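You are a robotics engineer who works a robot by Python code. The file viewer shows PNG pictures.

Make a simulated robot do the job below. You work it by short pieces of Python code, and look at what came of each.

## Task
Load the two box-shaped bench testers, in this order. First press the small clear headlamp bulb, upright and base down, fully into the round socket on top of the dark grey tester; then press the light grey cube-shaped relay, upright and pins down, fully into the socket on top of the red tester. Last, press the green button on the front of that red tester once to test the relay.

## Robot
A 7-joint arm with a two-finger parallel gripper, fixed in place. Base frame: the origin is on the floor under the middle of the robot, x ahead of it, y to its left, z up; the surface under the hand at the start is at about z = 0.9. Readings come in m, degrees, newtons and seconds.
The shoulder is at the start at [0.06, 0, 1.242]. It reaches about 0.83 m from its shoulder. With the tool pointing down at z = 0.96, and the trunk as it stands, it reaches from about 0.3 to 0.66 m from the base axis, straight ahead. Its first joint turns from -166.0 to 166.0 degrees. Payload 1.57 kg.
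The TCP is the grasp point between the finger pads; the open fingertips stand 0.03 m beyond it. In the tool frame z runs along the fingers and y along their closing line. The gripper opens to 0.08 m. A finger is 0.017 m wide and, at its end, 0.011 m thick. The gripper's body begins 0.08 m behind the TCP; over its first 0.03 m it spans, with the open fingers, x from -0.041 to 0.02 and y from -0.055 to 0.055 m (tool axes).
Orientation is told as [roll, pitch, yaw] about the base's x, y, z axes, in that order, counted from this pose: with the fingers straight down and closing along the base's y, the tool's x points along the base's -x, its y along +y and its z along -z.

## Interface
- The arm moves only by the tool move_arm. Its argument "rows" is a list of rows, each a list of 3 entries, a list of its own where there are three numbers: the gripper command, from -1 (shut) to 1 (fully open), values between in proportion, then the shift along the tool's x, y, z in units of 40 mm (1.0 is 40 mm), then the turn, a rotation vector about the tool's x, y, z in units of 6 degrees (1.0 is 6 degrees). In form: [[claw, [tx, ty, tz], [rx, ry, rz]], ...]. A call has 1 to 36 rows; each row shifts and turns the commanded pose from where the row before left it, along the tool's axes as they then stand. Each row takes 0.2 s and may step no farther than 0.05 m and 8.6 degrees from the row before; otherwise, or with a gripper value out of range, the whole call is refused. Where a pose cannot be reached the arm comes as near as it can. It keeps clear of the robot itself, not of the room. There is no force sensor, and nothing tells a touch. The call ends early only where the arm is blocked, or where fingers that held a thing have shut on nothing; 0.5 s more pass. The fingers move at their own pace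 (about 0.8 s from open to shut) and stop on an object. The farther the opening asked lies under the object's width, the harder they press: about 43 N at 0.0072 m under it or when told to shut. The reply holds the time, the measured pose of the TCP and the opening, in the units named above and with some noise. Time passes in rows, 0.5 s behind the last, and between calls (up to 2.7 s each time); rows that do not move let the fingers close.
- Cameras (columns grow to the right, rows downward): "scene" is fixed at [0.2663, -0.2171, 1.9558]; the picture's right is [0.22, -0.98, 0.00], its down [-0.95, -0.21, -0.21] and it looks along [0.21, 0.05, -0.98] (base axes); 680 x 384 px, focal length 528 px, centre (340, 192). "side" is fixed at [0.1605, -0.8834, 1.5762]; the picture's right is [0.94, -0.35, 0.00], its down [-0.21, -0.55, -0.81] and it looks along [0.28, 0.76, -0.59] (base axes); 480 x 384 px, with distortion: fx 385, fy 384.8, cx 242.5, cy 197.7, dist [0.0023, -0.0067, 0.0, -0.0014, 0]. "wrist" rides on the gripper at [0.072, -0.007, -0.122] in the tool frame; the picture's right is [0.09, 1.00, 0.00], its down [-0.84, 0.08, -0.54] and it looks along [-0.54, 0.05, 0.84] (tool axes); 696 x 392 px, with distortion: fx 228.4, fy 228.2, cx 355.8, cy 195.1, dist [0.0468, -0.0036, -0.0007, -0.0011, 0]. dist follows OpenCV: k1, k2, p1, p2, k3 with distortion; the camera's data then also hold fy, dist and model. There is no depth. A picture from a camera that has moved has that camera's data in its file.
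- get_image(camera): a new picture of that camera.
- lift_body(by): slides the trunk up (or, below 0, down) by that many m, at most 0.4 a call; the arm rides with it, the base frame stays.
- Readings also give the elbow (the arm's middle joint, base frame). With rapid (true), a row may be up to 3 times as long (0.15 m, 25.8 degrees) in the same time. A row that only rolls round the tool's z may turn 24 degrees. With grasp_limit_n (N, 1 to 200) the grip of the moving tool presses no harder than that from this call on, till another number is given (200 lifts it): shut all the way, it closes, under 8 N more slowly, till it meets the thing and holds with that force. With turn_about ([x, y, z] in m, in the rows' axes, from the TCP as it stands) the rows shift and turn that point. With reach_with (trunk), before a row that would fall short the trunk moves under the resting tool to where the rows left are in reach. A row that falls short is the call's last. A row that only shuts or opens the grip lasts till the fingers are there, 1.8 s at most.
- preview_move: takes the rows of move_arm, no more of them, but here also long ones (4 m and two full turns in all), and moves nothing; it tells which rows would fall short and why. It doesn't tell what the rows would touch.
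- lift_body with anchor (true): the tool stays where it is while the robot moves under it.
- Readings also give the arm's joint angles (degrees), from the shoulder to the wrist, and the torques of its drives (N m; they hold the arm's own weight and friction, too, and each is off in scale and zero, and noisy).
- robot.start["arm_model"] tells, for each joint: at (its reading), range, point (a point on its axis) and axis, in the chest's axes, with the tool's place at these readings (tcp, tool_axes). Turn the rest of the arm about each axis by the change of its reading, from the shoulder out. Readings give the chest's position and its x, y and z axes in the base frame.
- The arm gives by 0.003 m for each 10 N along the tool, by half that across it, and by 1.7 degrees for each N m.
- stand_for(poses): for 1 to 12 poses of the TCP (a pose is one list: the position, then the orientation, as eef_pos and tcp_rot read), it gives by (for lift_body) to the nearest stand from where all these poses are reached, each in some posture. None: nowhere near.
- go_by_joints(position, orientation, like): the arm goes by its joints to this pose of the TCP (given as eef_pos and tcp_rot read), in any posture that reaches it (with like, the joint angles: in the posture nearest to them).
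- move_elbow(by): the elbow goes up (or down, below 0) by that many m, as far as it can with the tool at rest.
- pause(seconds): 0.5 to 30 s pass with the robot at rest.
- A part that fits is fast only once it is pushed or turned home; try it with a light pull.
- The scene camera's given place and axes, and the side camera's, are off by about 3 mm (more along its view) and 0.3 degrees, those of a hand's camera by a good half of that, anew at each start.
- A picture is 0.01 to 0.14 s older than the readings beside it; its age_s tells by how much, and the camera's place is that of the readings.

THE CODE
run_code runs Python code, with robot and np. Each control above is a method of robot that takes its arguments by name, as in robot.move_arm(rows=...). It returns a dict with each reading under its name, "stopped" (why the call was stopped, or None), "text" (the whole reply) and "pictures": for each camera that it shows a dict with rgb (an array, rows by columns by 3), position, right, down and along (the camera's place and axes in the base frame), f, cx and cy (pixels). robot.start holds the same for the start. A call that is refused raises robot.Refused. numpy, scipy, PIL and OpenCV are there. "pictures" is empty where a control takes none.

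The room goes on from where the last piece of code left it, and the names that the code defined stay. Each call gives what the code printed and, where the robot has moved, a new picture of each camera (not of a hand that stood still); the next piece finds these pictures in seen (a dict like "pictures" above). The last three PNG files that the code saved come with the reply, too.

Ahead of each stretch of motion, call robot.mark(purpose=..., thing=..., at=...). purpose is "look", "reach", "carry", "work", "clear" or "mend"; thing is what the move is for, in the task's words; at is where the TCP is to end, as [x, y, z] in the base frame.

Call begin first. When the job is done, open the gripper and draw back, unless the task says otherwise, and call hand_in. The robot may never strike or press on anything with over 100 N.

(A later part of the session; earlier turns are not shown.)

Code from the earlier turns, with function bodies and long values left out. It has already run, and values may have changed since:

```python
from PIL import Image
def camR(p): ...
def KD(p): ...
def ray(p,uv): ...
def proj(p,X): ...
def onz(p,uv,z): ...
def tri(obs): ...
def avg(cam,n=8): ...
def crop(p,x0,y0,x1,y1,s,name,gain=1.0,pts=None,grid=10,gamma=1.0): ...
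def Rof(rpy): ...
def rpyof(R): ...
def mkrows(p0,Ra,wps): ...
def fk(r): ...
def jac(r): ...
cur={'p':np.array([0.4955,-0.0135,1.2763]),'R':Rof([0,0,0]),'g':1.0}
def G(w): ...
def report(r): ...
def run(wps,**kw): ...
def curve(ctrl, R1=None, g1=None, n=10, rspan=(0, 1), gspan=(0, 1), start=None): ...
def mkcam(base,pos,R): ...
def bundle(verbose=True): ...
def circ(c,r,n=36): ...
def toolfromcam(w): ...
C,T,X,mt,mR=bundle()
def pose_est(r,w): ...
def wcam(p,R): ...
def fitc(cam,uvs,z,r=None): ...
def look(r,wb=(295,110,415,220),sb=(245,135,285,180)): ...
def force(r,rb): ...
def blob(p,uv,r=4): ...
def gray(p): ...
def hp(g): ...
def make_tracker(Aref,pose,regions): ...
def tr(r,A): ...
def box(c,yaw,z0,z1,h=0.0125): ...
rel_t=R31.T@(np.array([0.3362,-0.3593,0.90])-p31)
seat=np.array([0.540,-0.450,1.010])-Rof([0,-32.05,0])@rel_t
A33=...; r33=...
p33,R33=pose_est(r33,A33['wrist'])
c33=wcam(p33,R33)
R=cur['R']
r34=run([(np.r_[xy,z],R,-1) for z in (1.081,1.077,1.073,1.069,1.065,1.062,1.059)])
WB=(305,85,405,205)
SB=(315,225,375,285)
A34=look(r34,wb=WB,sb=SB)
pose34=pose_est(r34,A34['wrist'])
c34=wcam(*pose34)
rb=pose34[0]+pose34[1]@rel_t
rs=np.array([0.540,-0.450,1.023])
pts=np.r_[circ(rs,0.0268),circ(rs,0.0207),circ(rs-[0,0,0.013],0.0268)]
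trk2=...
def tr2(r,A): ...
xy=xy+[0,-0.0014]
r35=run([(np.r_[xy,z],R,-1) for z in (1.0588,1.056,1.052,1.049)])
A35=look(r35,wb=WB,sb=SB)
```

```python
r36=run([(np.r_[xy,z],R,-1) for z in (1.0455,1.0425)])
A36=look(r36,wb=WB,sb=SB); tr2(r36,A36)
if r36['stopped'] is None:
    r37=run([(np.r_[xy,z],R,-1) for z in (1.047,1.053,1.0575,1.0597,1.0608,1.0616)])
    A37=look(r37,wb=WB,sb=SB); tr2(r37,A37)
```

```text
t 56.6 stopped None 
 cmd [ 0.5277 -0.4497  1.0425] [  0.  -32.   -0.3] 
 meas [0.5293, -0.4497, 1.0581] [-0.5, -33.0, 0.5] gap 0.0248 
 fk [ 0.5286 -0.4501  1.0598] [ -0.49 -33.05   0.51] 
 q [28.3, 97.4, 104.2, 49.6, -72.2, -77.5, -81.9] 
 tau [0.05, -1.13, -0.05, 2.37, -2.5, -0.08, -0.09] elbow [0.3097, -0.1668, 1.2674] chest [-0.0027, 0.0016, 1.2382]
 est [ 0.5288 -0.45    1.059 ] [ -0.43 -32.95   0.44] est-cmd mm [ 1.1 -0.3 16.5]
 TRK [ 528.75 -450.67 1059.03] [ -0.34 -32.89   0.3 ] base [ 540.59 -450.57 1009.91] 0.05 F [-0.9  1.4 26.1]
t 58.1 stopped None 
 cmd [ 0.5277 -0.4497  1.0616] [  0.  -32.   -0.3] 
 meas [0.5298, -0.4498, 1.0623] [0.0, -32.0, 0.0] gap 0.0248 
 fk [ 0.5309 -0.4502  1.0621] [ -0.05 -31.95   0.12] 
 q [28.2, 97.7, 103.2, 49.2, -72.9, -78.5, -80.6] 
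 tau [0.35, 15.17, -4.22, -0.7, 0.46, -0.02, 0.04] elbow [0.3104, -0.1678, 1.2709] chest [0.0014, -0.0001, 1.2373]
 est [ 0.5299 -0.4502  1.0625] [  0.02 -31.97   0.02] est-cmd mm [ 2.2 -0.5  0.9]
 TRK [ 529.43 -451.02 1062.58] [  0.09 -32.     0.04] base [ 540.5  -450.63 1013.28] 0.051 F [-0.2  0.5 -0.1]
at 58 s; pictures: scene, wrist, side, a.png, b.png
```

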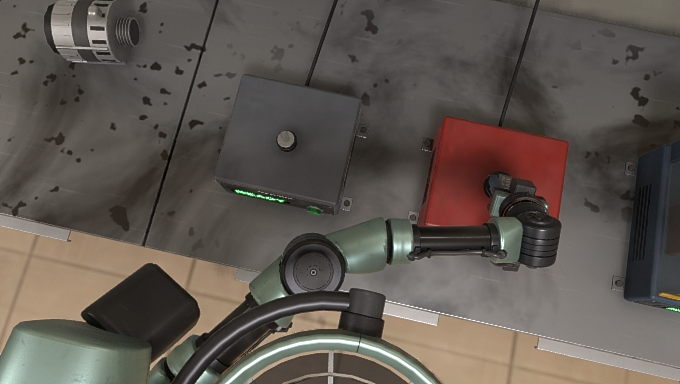

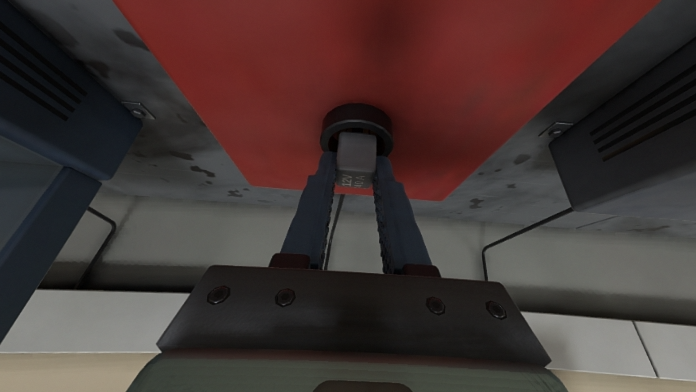

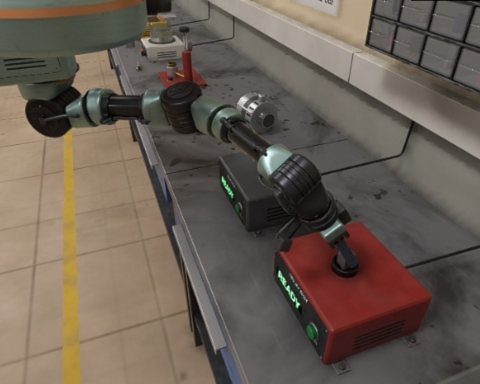

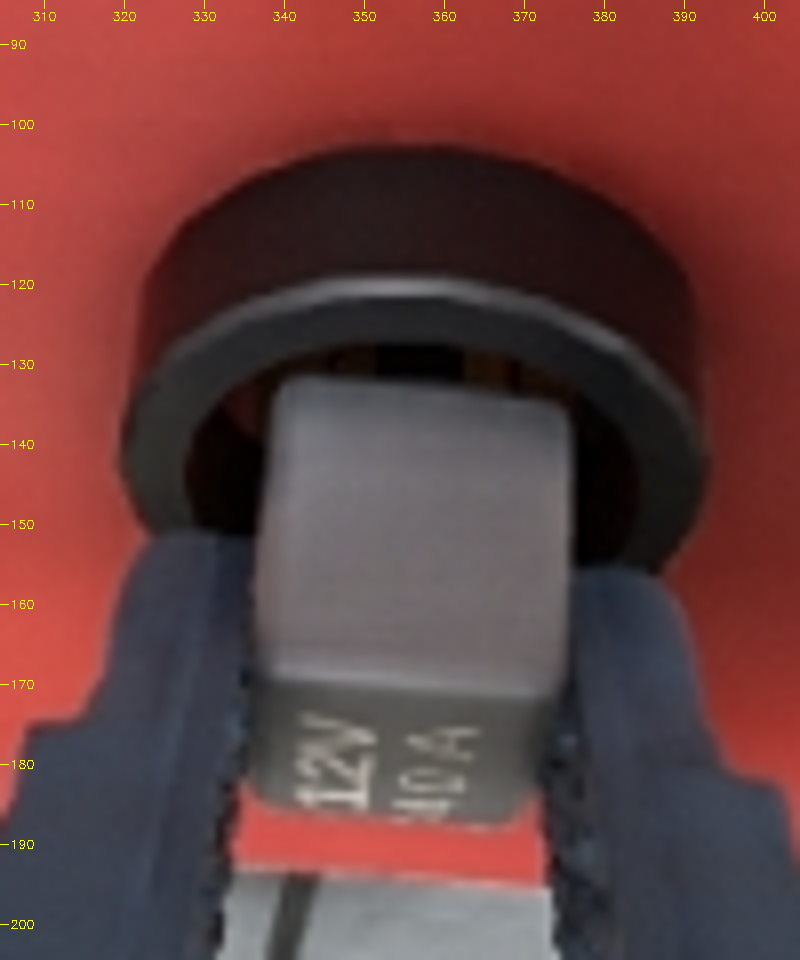

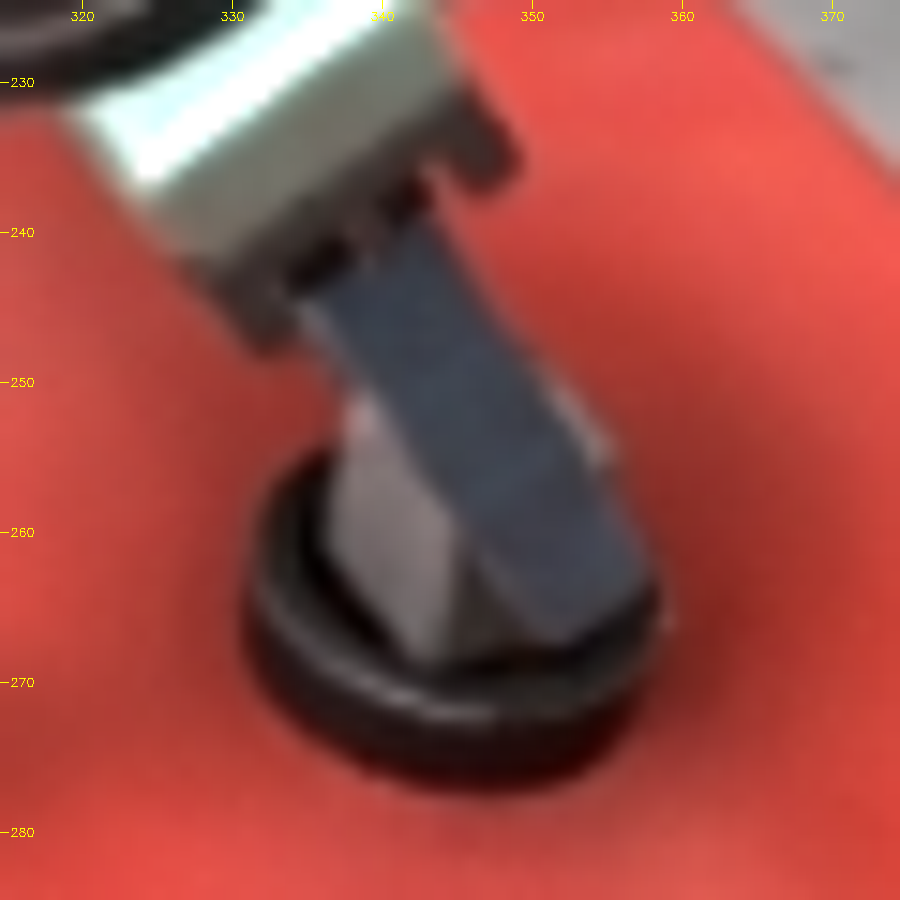

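```python
robot.mark(purpose='work',thing='relay',at=[float(v) for v in seat])
r38=run([(np.r_[xy,z],R,-1) for z in (1.068,1.081,1.091,1.093,1.088,1.079,1.071,1.065,1.061,1.0585,1.055,1.050,1.0455,1.0425)])
A38=look(r38,wb=WB,sb=SB); tr2(r38,A38)
```

```text
t 61.1 stopped None 
 cmd [ 0.5277 -0.4497  1.0425] [  0.  -32.   -0.3] 
 meas [0.528, -0.4499, 1.059] [-0.5, -32.9, 0.5] gap 0.0248 
 fk [ 0.5285 -0.4504  1.058 ] [ -0.44 -32.81   0.45] 
 q [28.0, 97.2, 103.7, 50.1, -71.9, -77.8, -82.0] 
 tau [-0.09, -0.31, -0.44, 1.34, -1.94, -0.05, -0.07] elbow [0.3099, -0.1662, 1.2675] chest [-0.0016, 0.0005, 1.2374]
 est [ 0.5279 -0.4501  1.0585] [ -0.44 -32.86   0.45] est-cmd mm [ 0.3 -0.3 16. ]
 TRK [ 527.77 -450.09 1059.1 ] [ -0.36 -32.81   0.31] base [ 539.54 -450.01 1009.96] 0.045 F [-2.7  2.4 25.2]
at 61 s; pictures: scene, wrist, side, a.png, b.png
```

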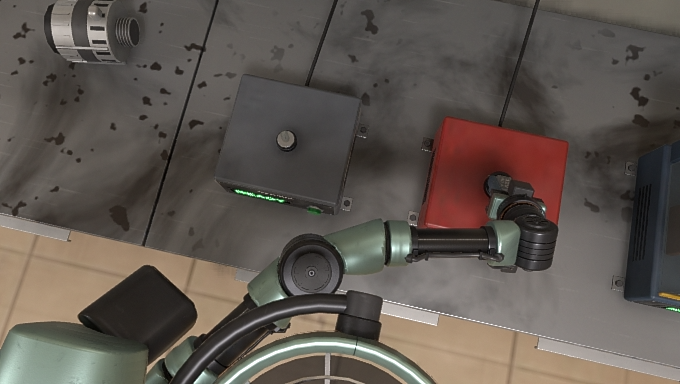

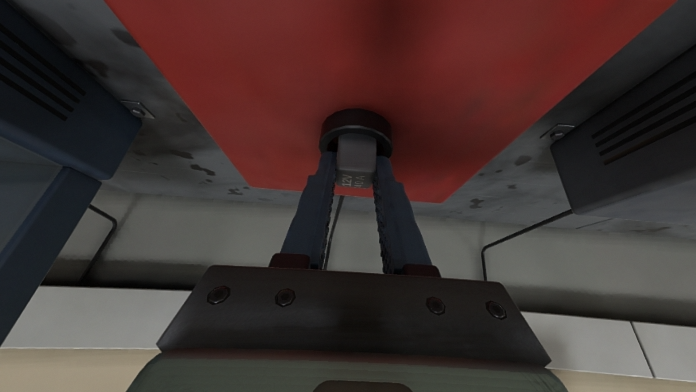

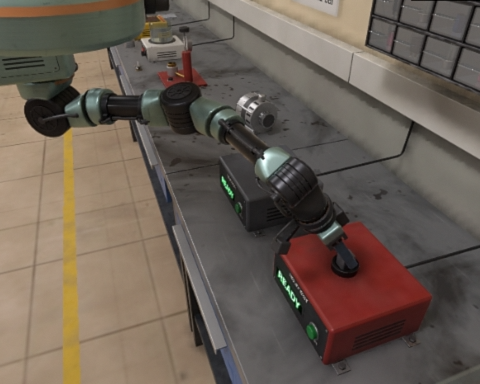

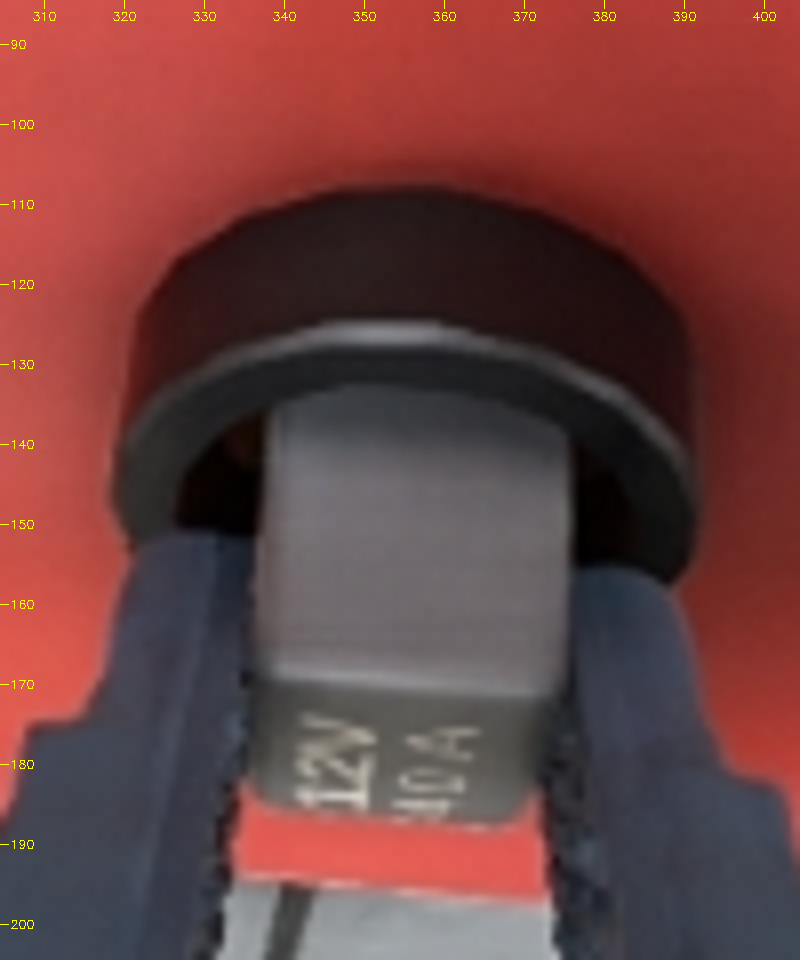

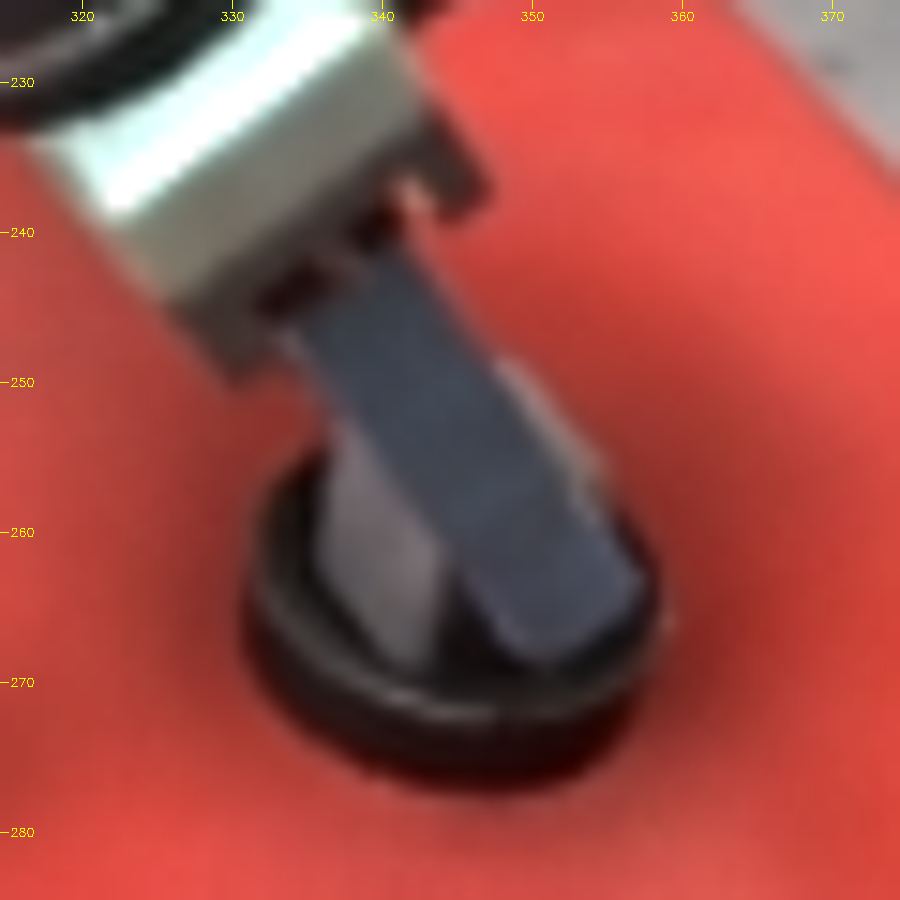

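```python
p=np.r_[xy,1.0572]; back=p-0.05*R[:,2]
robot.mark(purpose='clear',thing='relay',at=[float(v) for v in back])
W=[(np.r_[xy,z],R,-1) for z in (1.048,1.054,1.0572)]+[(p,R,G(0.04))]+curve([back],n=4,start=(p,R,G(0.04)))
r39=run(W)
A39=look(r39,wb=(305,85,405,185),sb=SB); crop(A39['scene'],470,160,530,210,16,'c.png',1.6)
Rb=Rof([0,-52,0])
corner=np.array([-0.0085,0,0.032])
btn=np.array([0.4285,-0.525,0.9548])
off=np.array([0.0014,-0.001,0.0])
tcp_b=btn-Rb@corner-off; print(tcp_b)
pre=tcp_b+[-0.012,0,0]
Wb=curve([[0.40,-0.49,1.13],pre+[-0.07,0,0.06],pre+[-0.035,0,0.0],pre],R1=Rb,g1=-1,n=14,rspan=(0.1,0.85),gspan=(0.12,0.6))
print([(q+Rq@[0,0,0.034]).round(3).tolist() for q,Rq,_ in Wb])
print(robot.preview_move(rows=mkrows(cur['p'],cur['R'],Wb+[(tcp_b+[0.015,0,0],Rb,-1),(tcp_b+[-0.06,0.02,0.12],Rb,1)]))['text'])
```

```text
t 63.2 stopped None 
 cmd [ 0.5012 -0.4496  1.0996] [  0.  -32.   -0.3] 
 meas [0.5033, -0.4489, 1.1003] [-0.3, -32.1, 0.0] gap 0.0398 
 fk [ 0.5048 -0.4497  1.101 ] [ -0.35 -32.12   0.09] 
 q [26.0, 102.7, 101.8, 57.2, -75.1, -82.8, -84.3] 
 tau [0.22, 13.75, -4.61, -0.96, 0.38, -0.06, 0.06] elbow [0.3104, -0.1566, 1.2969] chest [0.0007, -0.0006, 1.2374]
 est [ 0.504  -0.4491  1.1012] [ -0.31 -32.07   0.01] est-cmd mm [2.8 0.4 1.6]
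[ 0.39665053 -0.524       0.96780308]
[[0.516, -0.451, 1.072], [0.507, -0.454, 1.074], [0.493, -0.46, 1.076], [0.474, -0.468, 1.076], [0.452, -0.478, 1.072], [0.429, -0.488, 1.062], [0.408, -0.498, 1.047], [0.391, -0.507, 1.026], [0.381, -0.515, 1.003], [0.38, -0.52, 0.98], [0.387, -0.523, 0.96], [0.399, -0.524, 0.95], [0.408, -0.524, 0.947], [0.411, -0.524, 0.947]]
every row is in reach
at 63 s; pictures: scene, wrist, side, a.png, b.png, c.png
```

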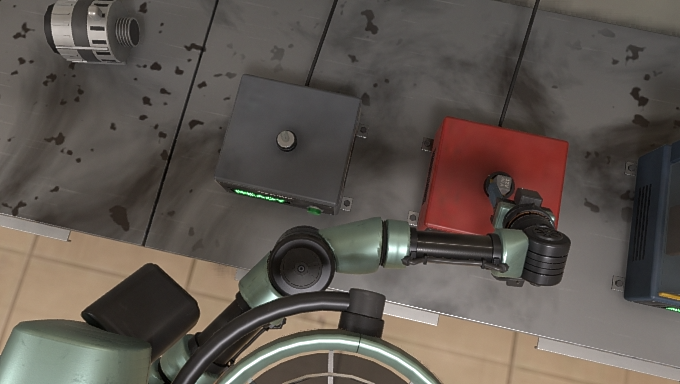

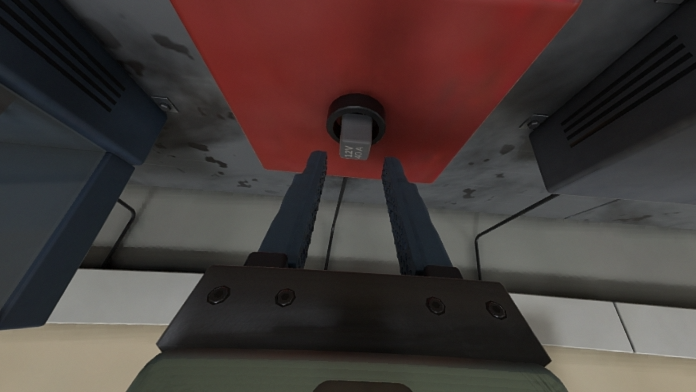

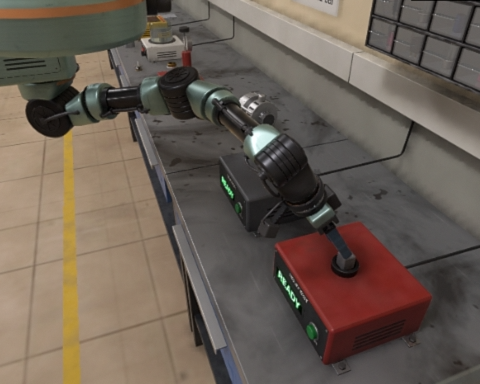

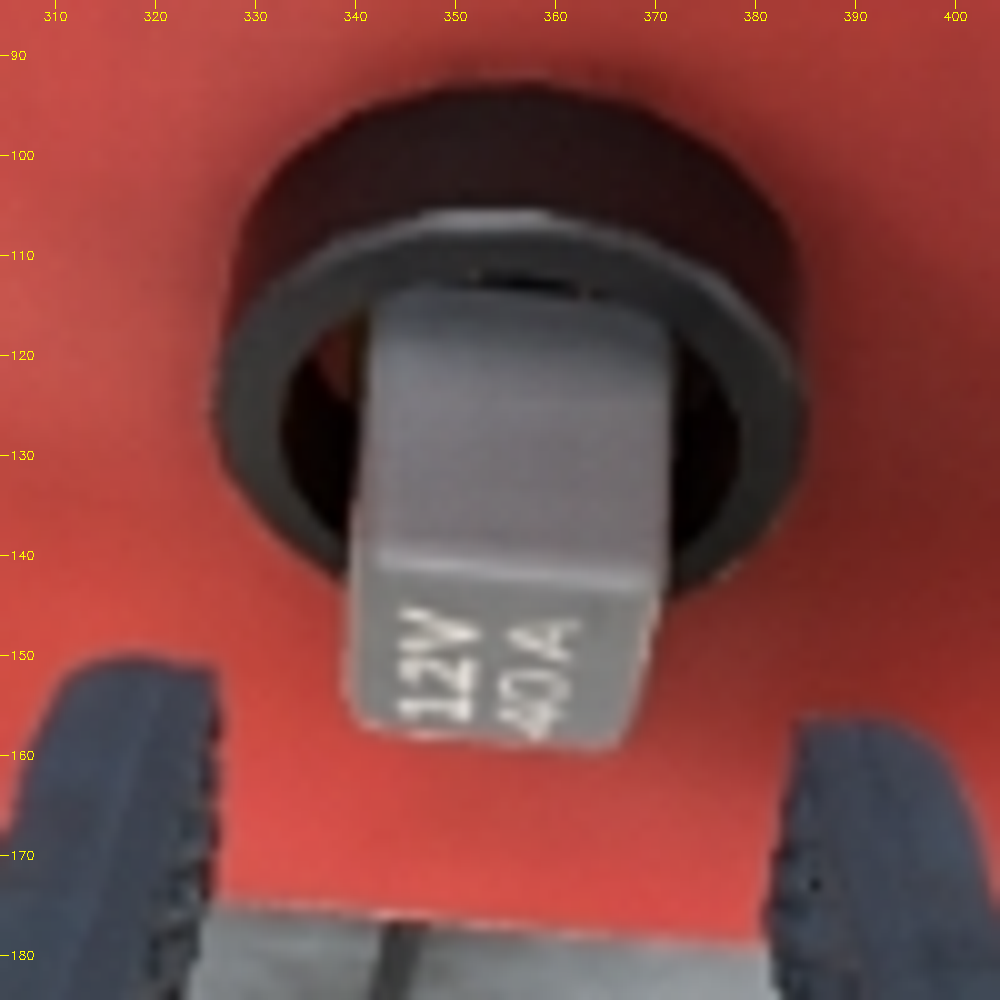

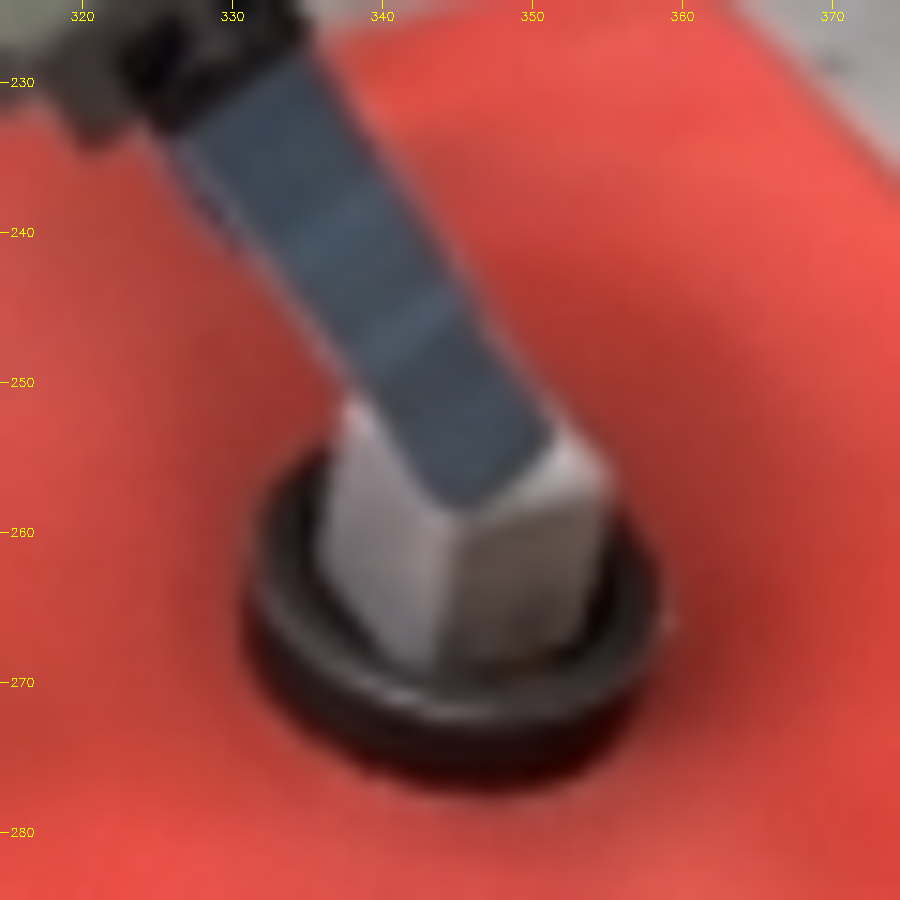

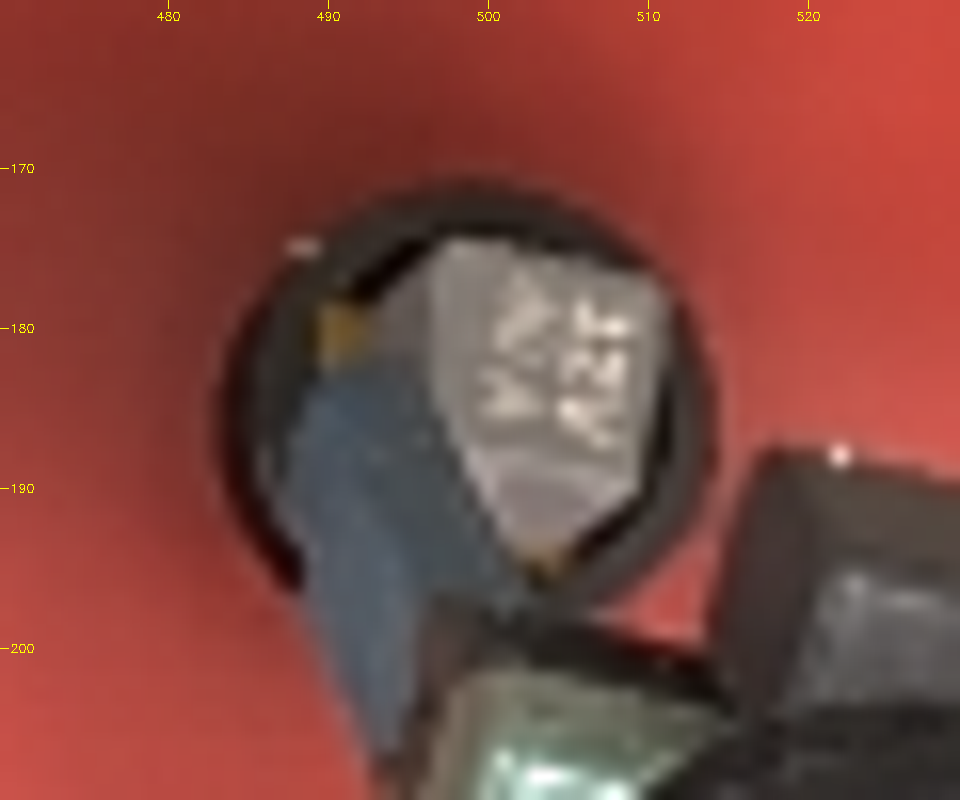

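```python
robot.mark(purpose='reach',thing='green button of the red tester',at=[float(v) for v in tcp_b])
r40=run(Wb,grasp_limit_n=20)
WB=(305,120,405,215);SB=(280,300,340,360)
A40=look(r40,wb=WB,sb=SB); crop(A40['scene'],495,235,550,285,16,'c.png',1.6)
p40,R40=pose_est(r40,A40['wrist']); print('corner',p40+R40@corner)
a=np.linspace(0,6.283,36)
crop(A40['wrist'],*WB,10,'a.png',2.0,pts=proj(wcam(p40,R40),btn+0.013*np.c_[0*a,np.cos(a),np.sin(a)]))
```

```text
t 66.3 stopped None 
 cmd [ 0.3847 -0.524   0.9678] [  0. -52.  -0.] 
 meas [0.3854, -0.5256, 0.9694] [0.5, -52.2, 0.0] gap 0.0 
 fk [ 0.3869 -0.5265  0.969 ] [  0.37 -52.14   0.02] 
 q [50.2, 88.7, 117.9, 53.4, -55.3, -84.3, -114.4] 
 tau [-0.38, 14.79, -3.72, -1.0, 0.71, -0.41, -0.03] elbow [0.2321, -0.2463, 1.2164] chest [0.0007, -0.0006, 1.2369]
 est [ 0.3857 -0.5263  0.9691] [  0.52 -52.11  -0.11] est-cmd mm [ 1.1 -2.3  1.3]
corner [ 0.41622205 -0.52607945  0.95611131]
at 66 s; pictures: scene, wrist, side, b.png, c.png, a.png
```

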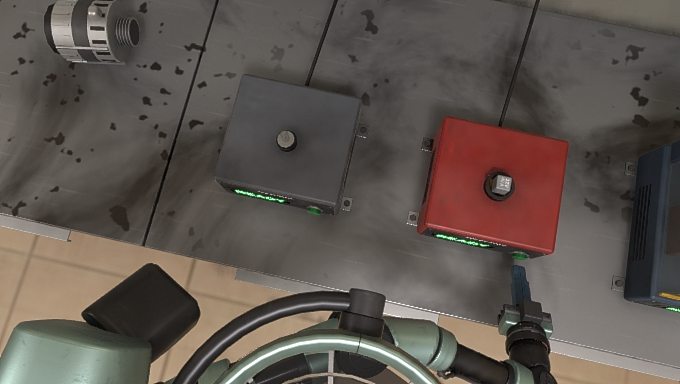

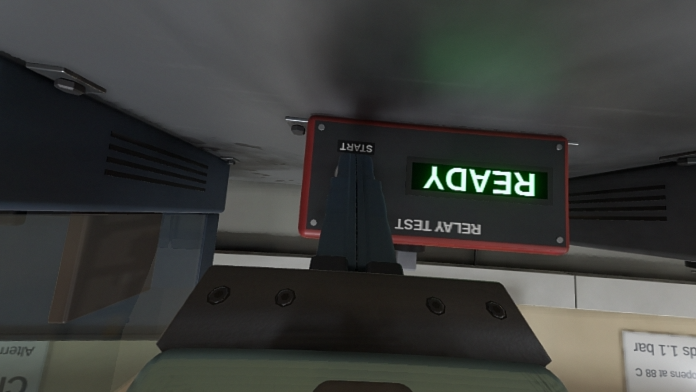

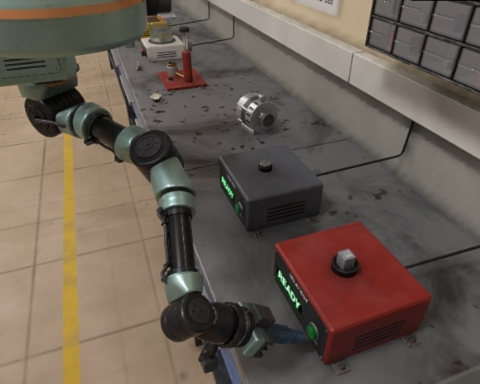

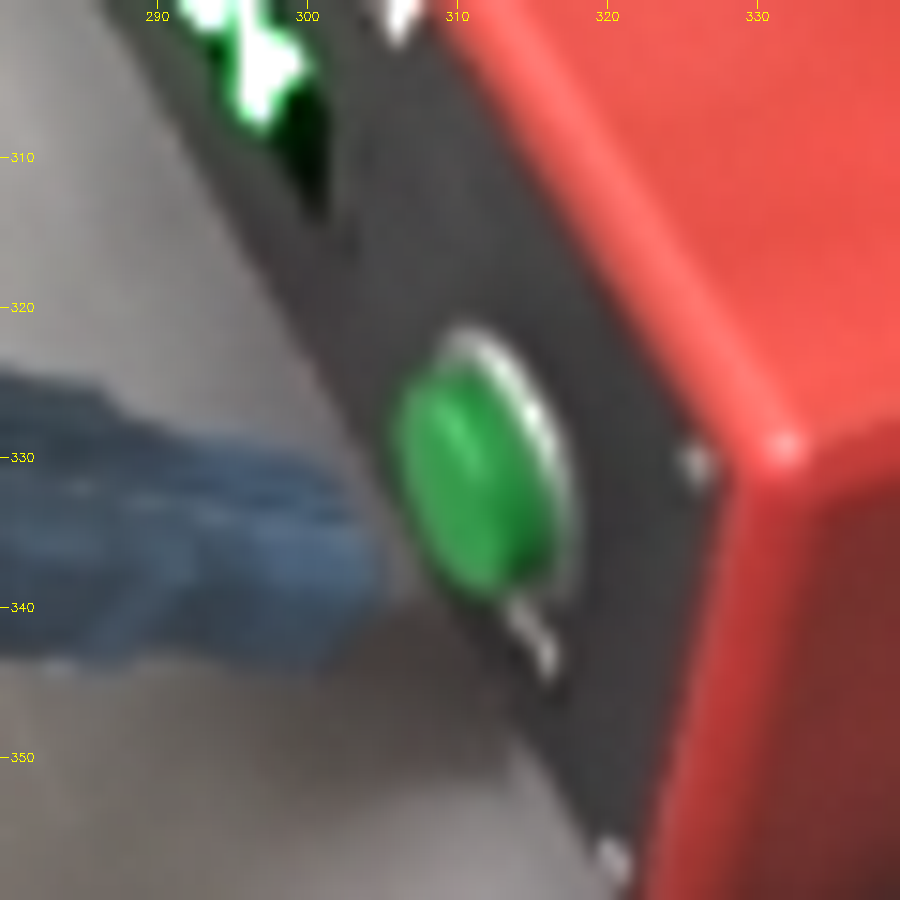

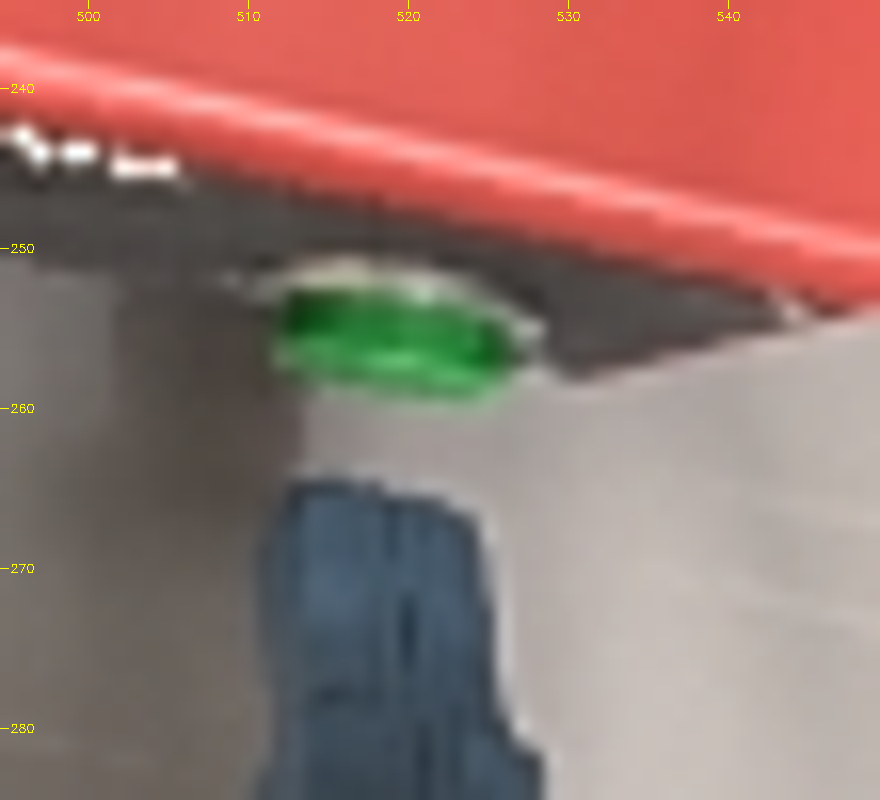

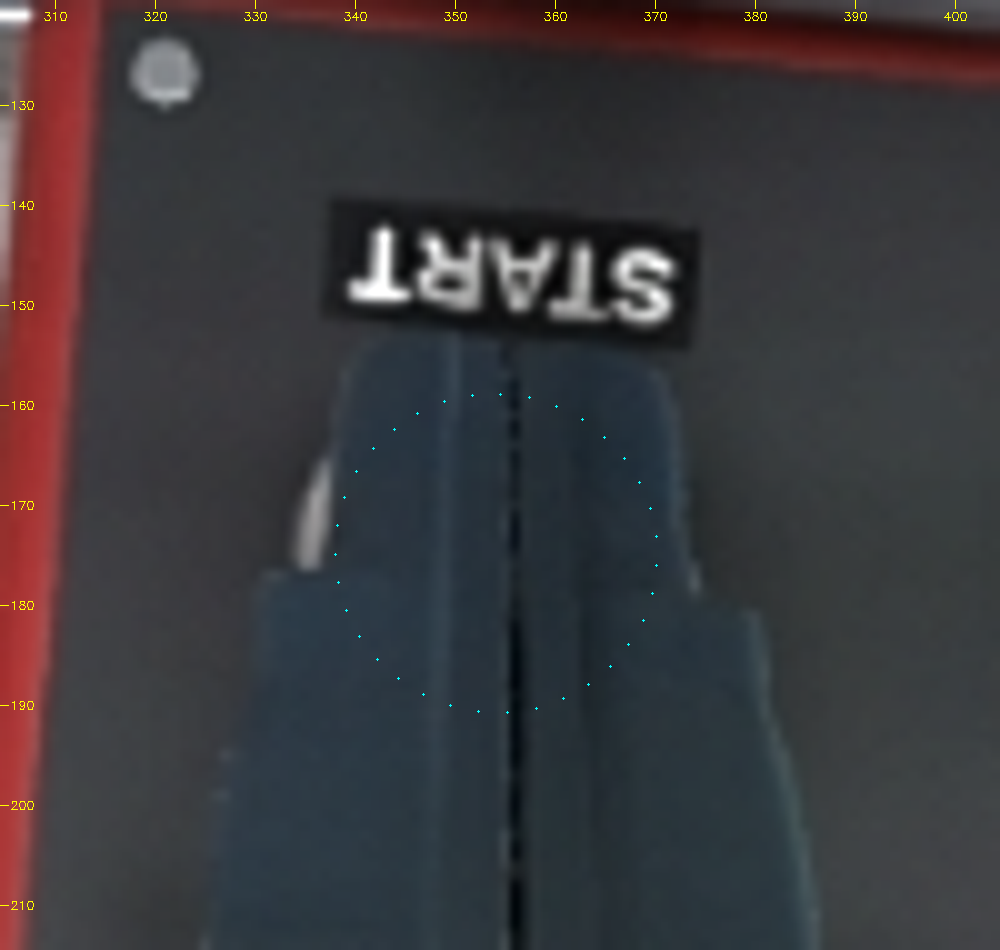

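```python
p0=cur['p'].copy();R=cur['R']
robot.mark(purpose='work',thing='green button of the red tester',at=[float(v) for v in p0+[0.02,0,0]])
r41=run([(p0+[d,0,0],R,-1) for d in (0.004,0.009,0.014,0.018,0.021)])
A41=look(r41,wb=WB,sb=SB); crop(A41['scene'],495,235,550,285,16,'c.png',1.6)
p41,R41=pose_est(r41,A41['wrist']); print('corner',p41+R41@corner,'F',force(r41,r40))
```

```text
t 67.7 stopped None 
 cmd [ 0.4057 -0.524   0.9678] [  0. -52.  -0.] 
 meas [0.4034, -0.524, 0.9695] [0.5, -51.9, 0.0] gap 0.0 
 fk [ 0.4035 -0.5253  0.9685] [  0.39 -51.85   0.15] 
 q [49.6, 88.0, 117.3, 50.4, -54.9, -82.4, -111.8] 
 tau [-2.38, 16.15, -2.64, -3.52, 1.94, 0.3, 0.06] elbow [0.2331, -0.246, 1.2095] chest [-0.0006, 0.0008, 1.2359]
 est [ 0.4034 -0.5249  0.9689] [  0.67 -51.8   -0.18] est-cmd mm [-2.2 -0.9  1. ]
corner [ 0.4338485  -0.52462908  0.95574743] F [-8.2  5.6  1.8]
at 68 s; pictures: scene, wrist, side, a.png, b.png, c.png
```

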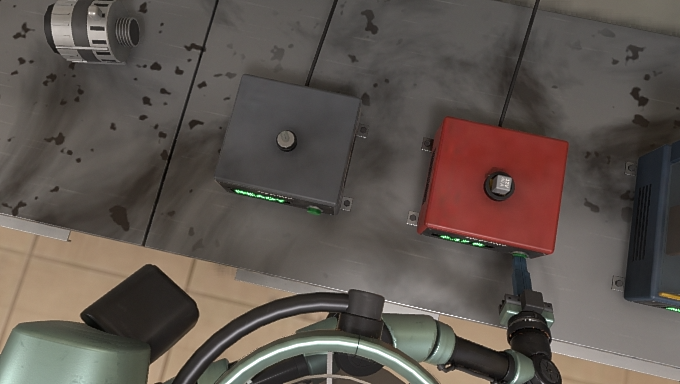

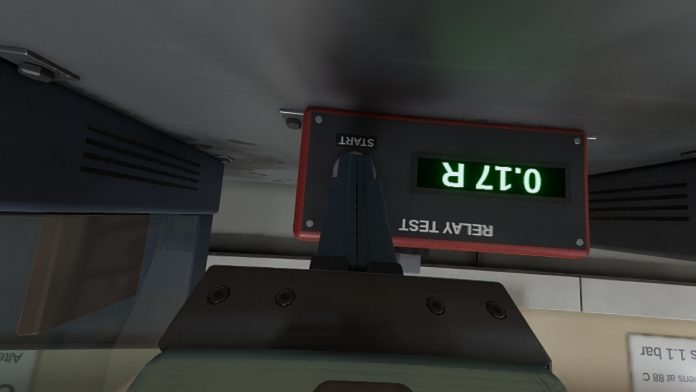

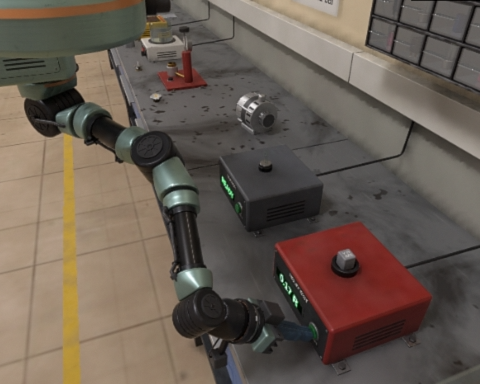

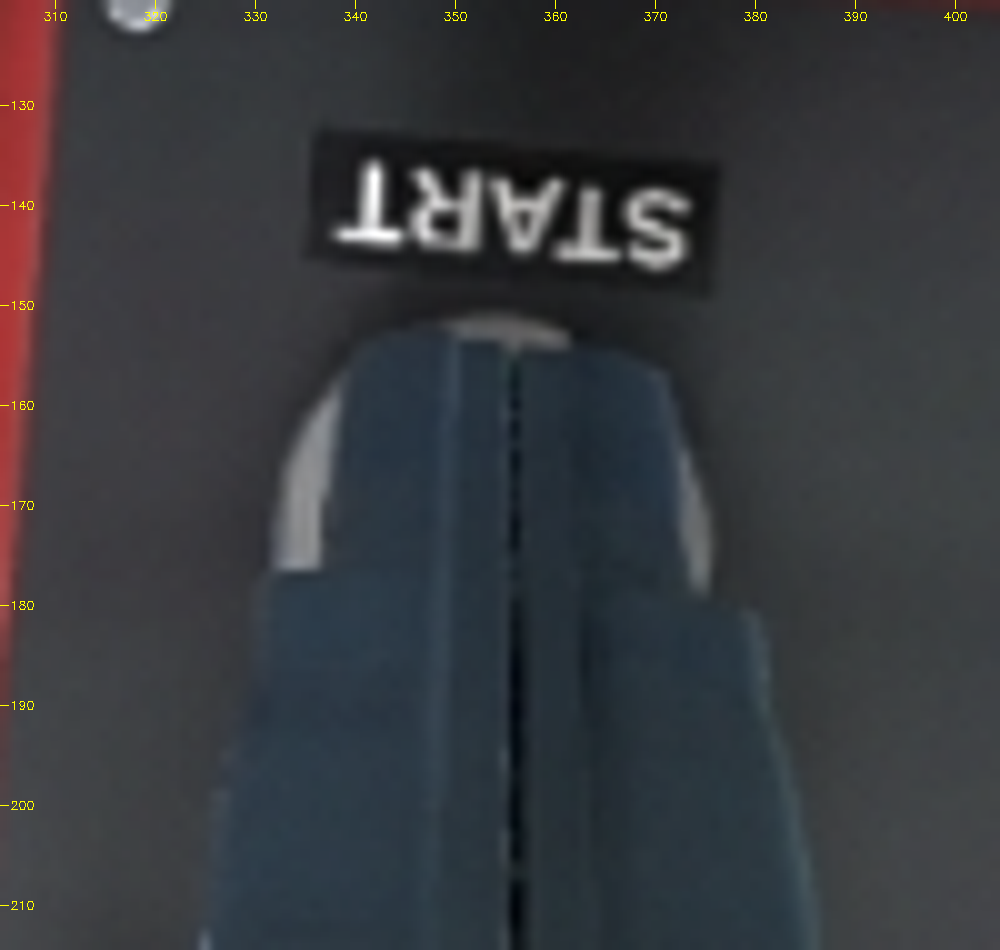

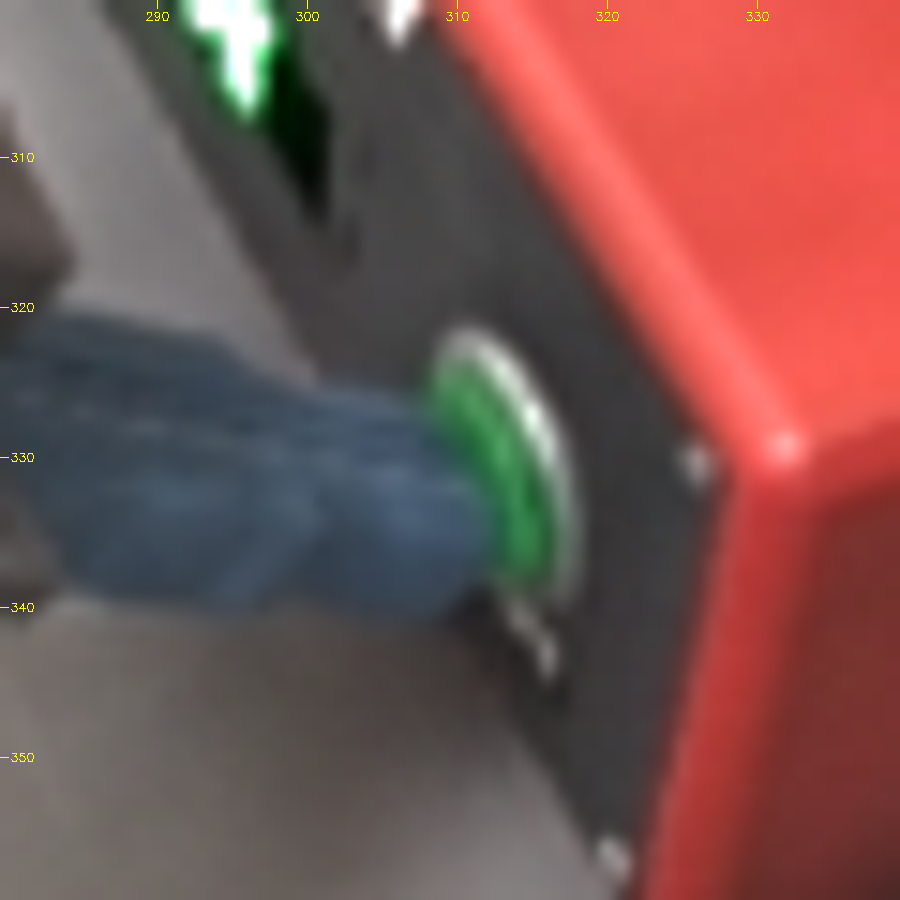

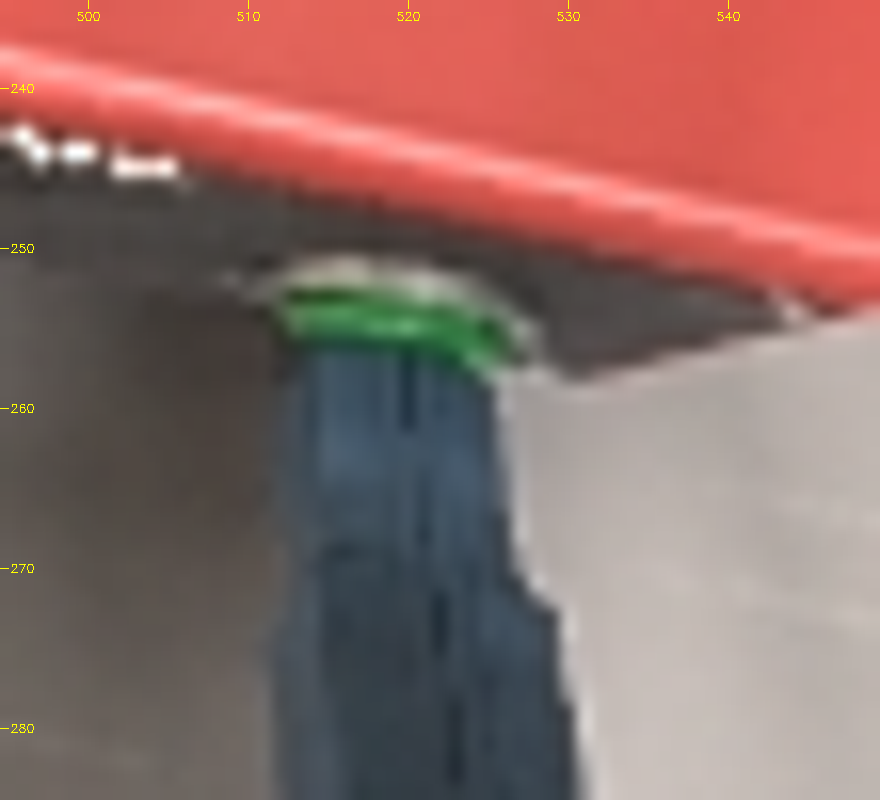

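```python
p1=cur['p'].copy(); end=p1+[-0.07,0.01,0.12]
W=curve([p1+[-0.06,0,0],end],g1=1,n=8,gspan=(0.2,0.95))
pv=robot.preview_move(rows=mkrows(cur['p'],cur['R'],W))['text'];print(pv)
robot.mark(purpose='clear',thing='green button of the red tester',at=[float(v) for v in end])
r42=run(W,grasp_limit_n=200)
A42={c:avg(c,4) for c in ['scene','side','wrist']}
crop(A42['side'],205,135,440,384,4,'a.png',1.7,grid=0)
crop(A42['scene'],205,65,580,270,3,'b.png',1.5,grid=0)
```

```text
every row is in reach
t 69.7 stopped None 
 cmd [ 0.3357 -0.514   1.0878] [  0. -52.  -0.] 
 meas [0.3375, -0.5144, 1.0881] [0.1, -52.0, 0.0] gap 0.0801 
 fk [ 0.3388 -0.5137  1.0887] [  0.24 -52.05  -0.12] 
 q [46.4, 102.8, 111.2, 70.5, -62.3, -97.3, -115.3] 
 tau [0.41, 12.64, -4.13, -1.2, 0.72, -0.28, 0.0] elbow [0.2421, -0.2309, 1.2958] chest [0.0008, 0.0007, 1.2389]
at 70 s; pictures: scene, wrist, side, a.png, b.png
```

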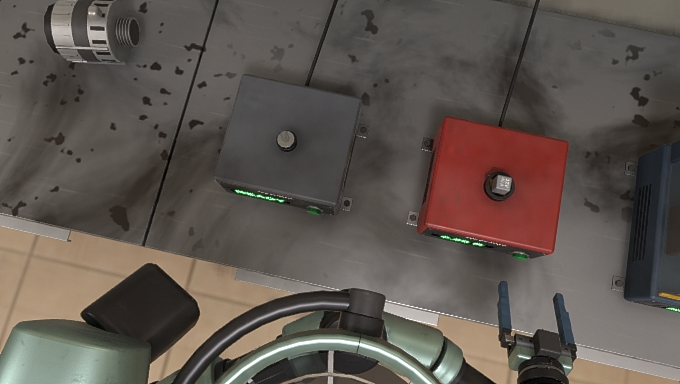

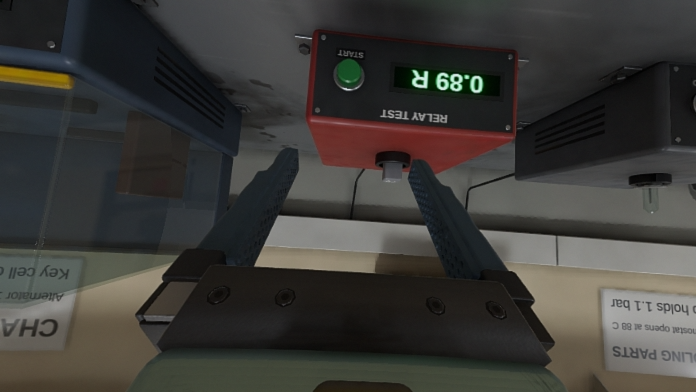

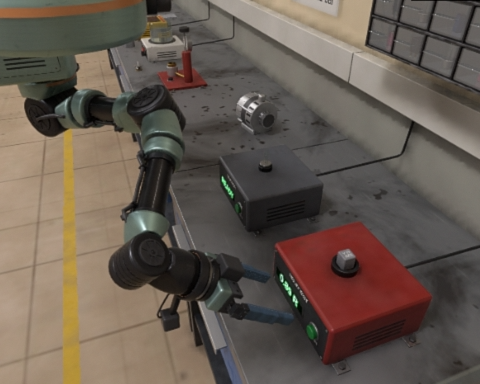

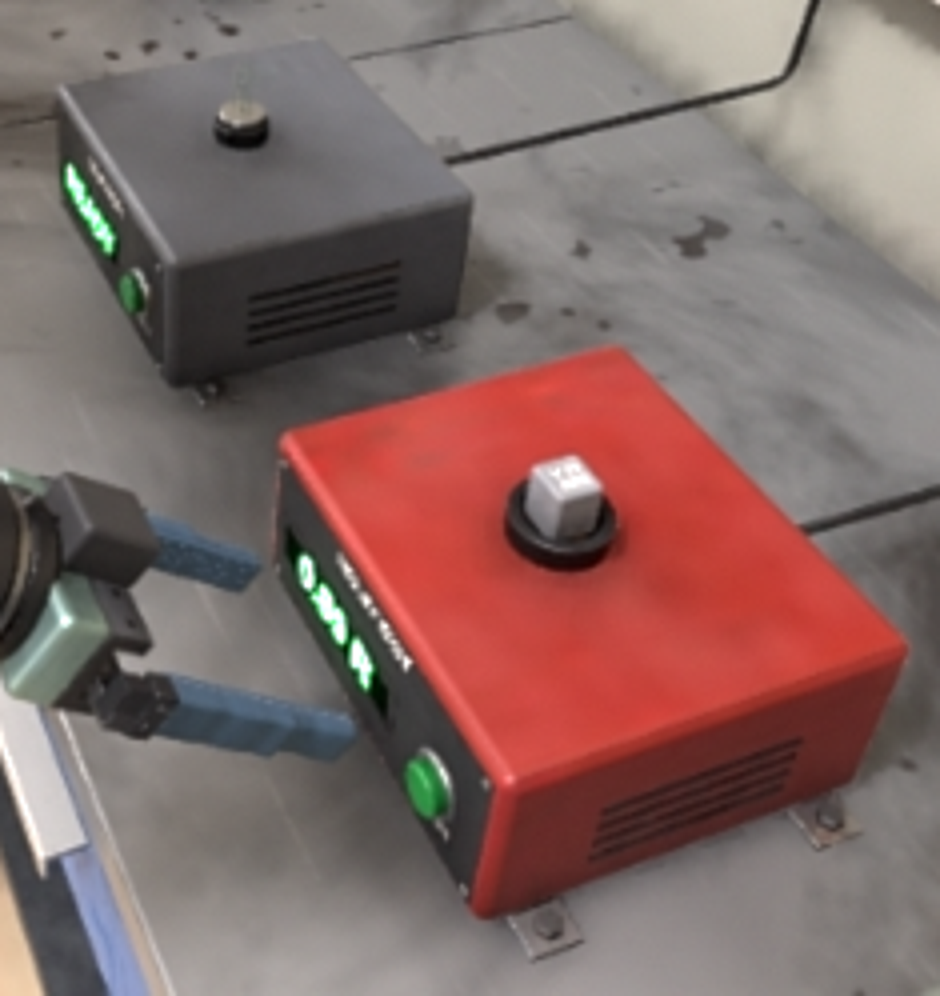

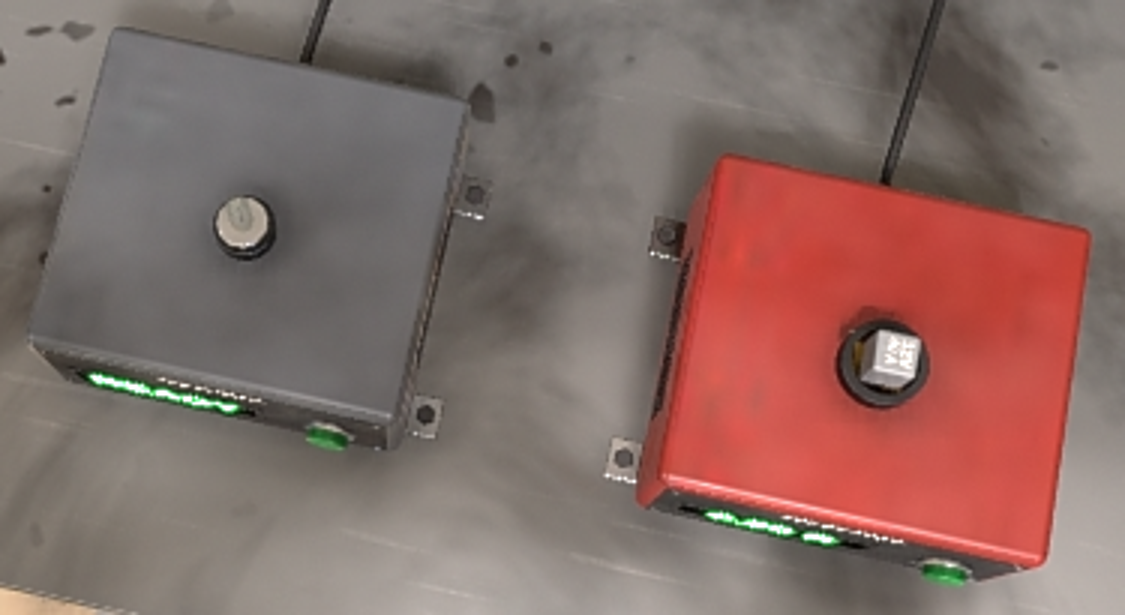

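```python
r=robot.pause(seconds=2.5)
w=avg('wrist',3)
Image.fromarray(np.clip(w['rgb'][::-1,::-1]*1.5,0,255).astype(np.uint8)).resize((1392,784),Image.BICUBIC).save('a.png')
```

```text
at 72 s; pictures: scene, wrist, side, a.png
```

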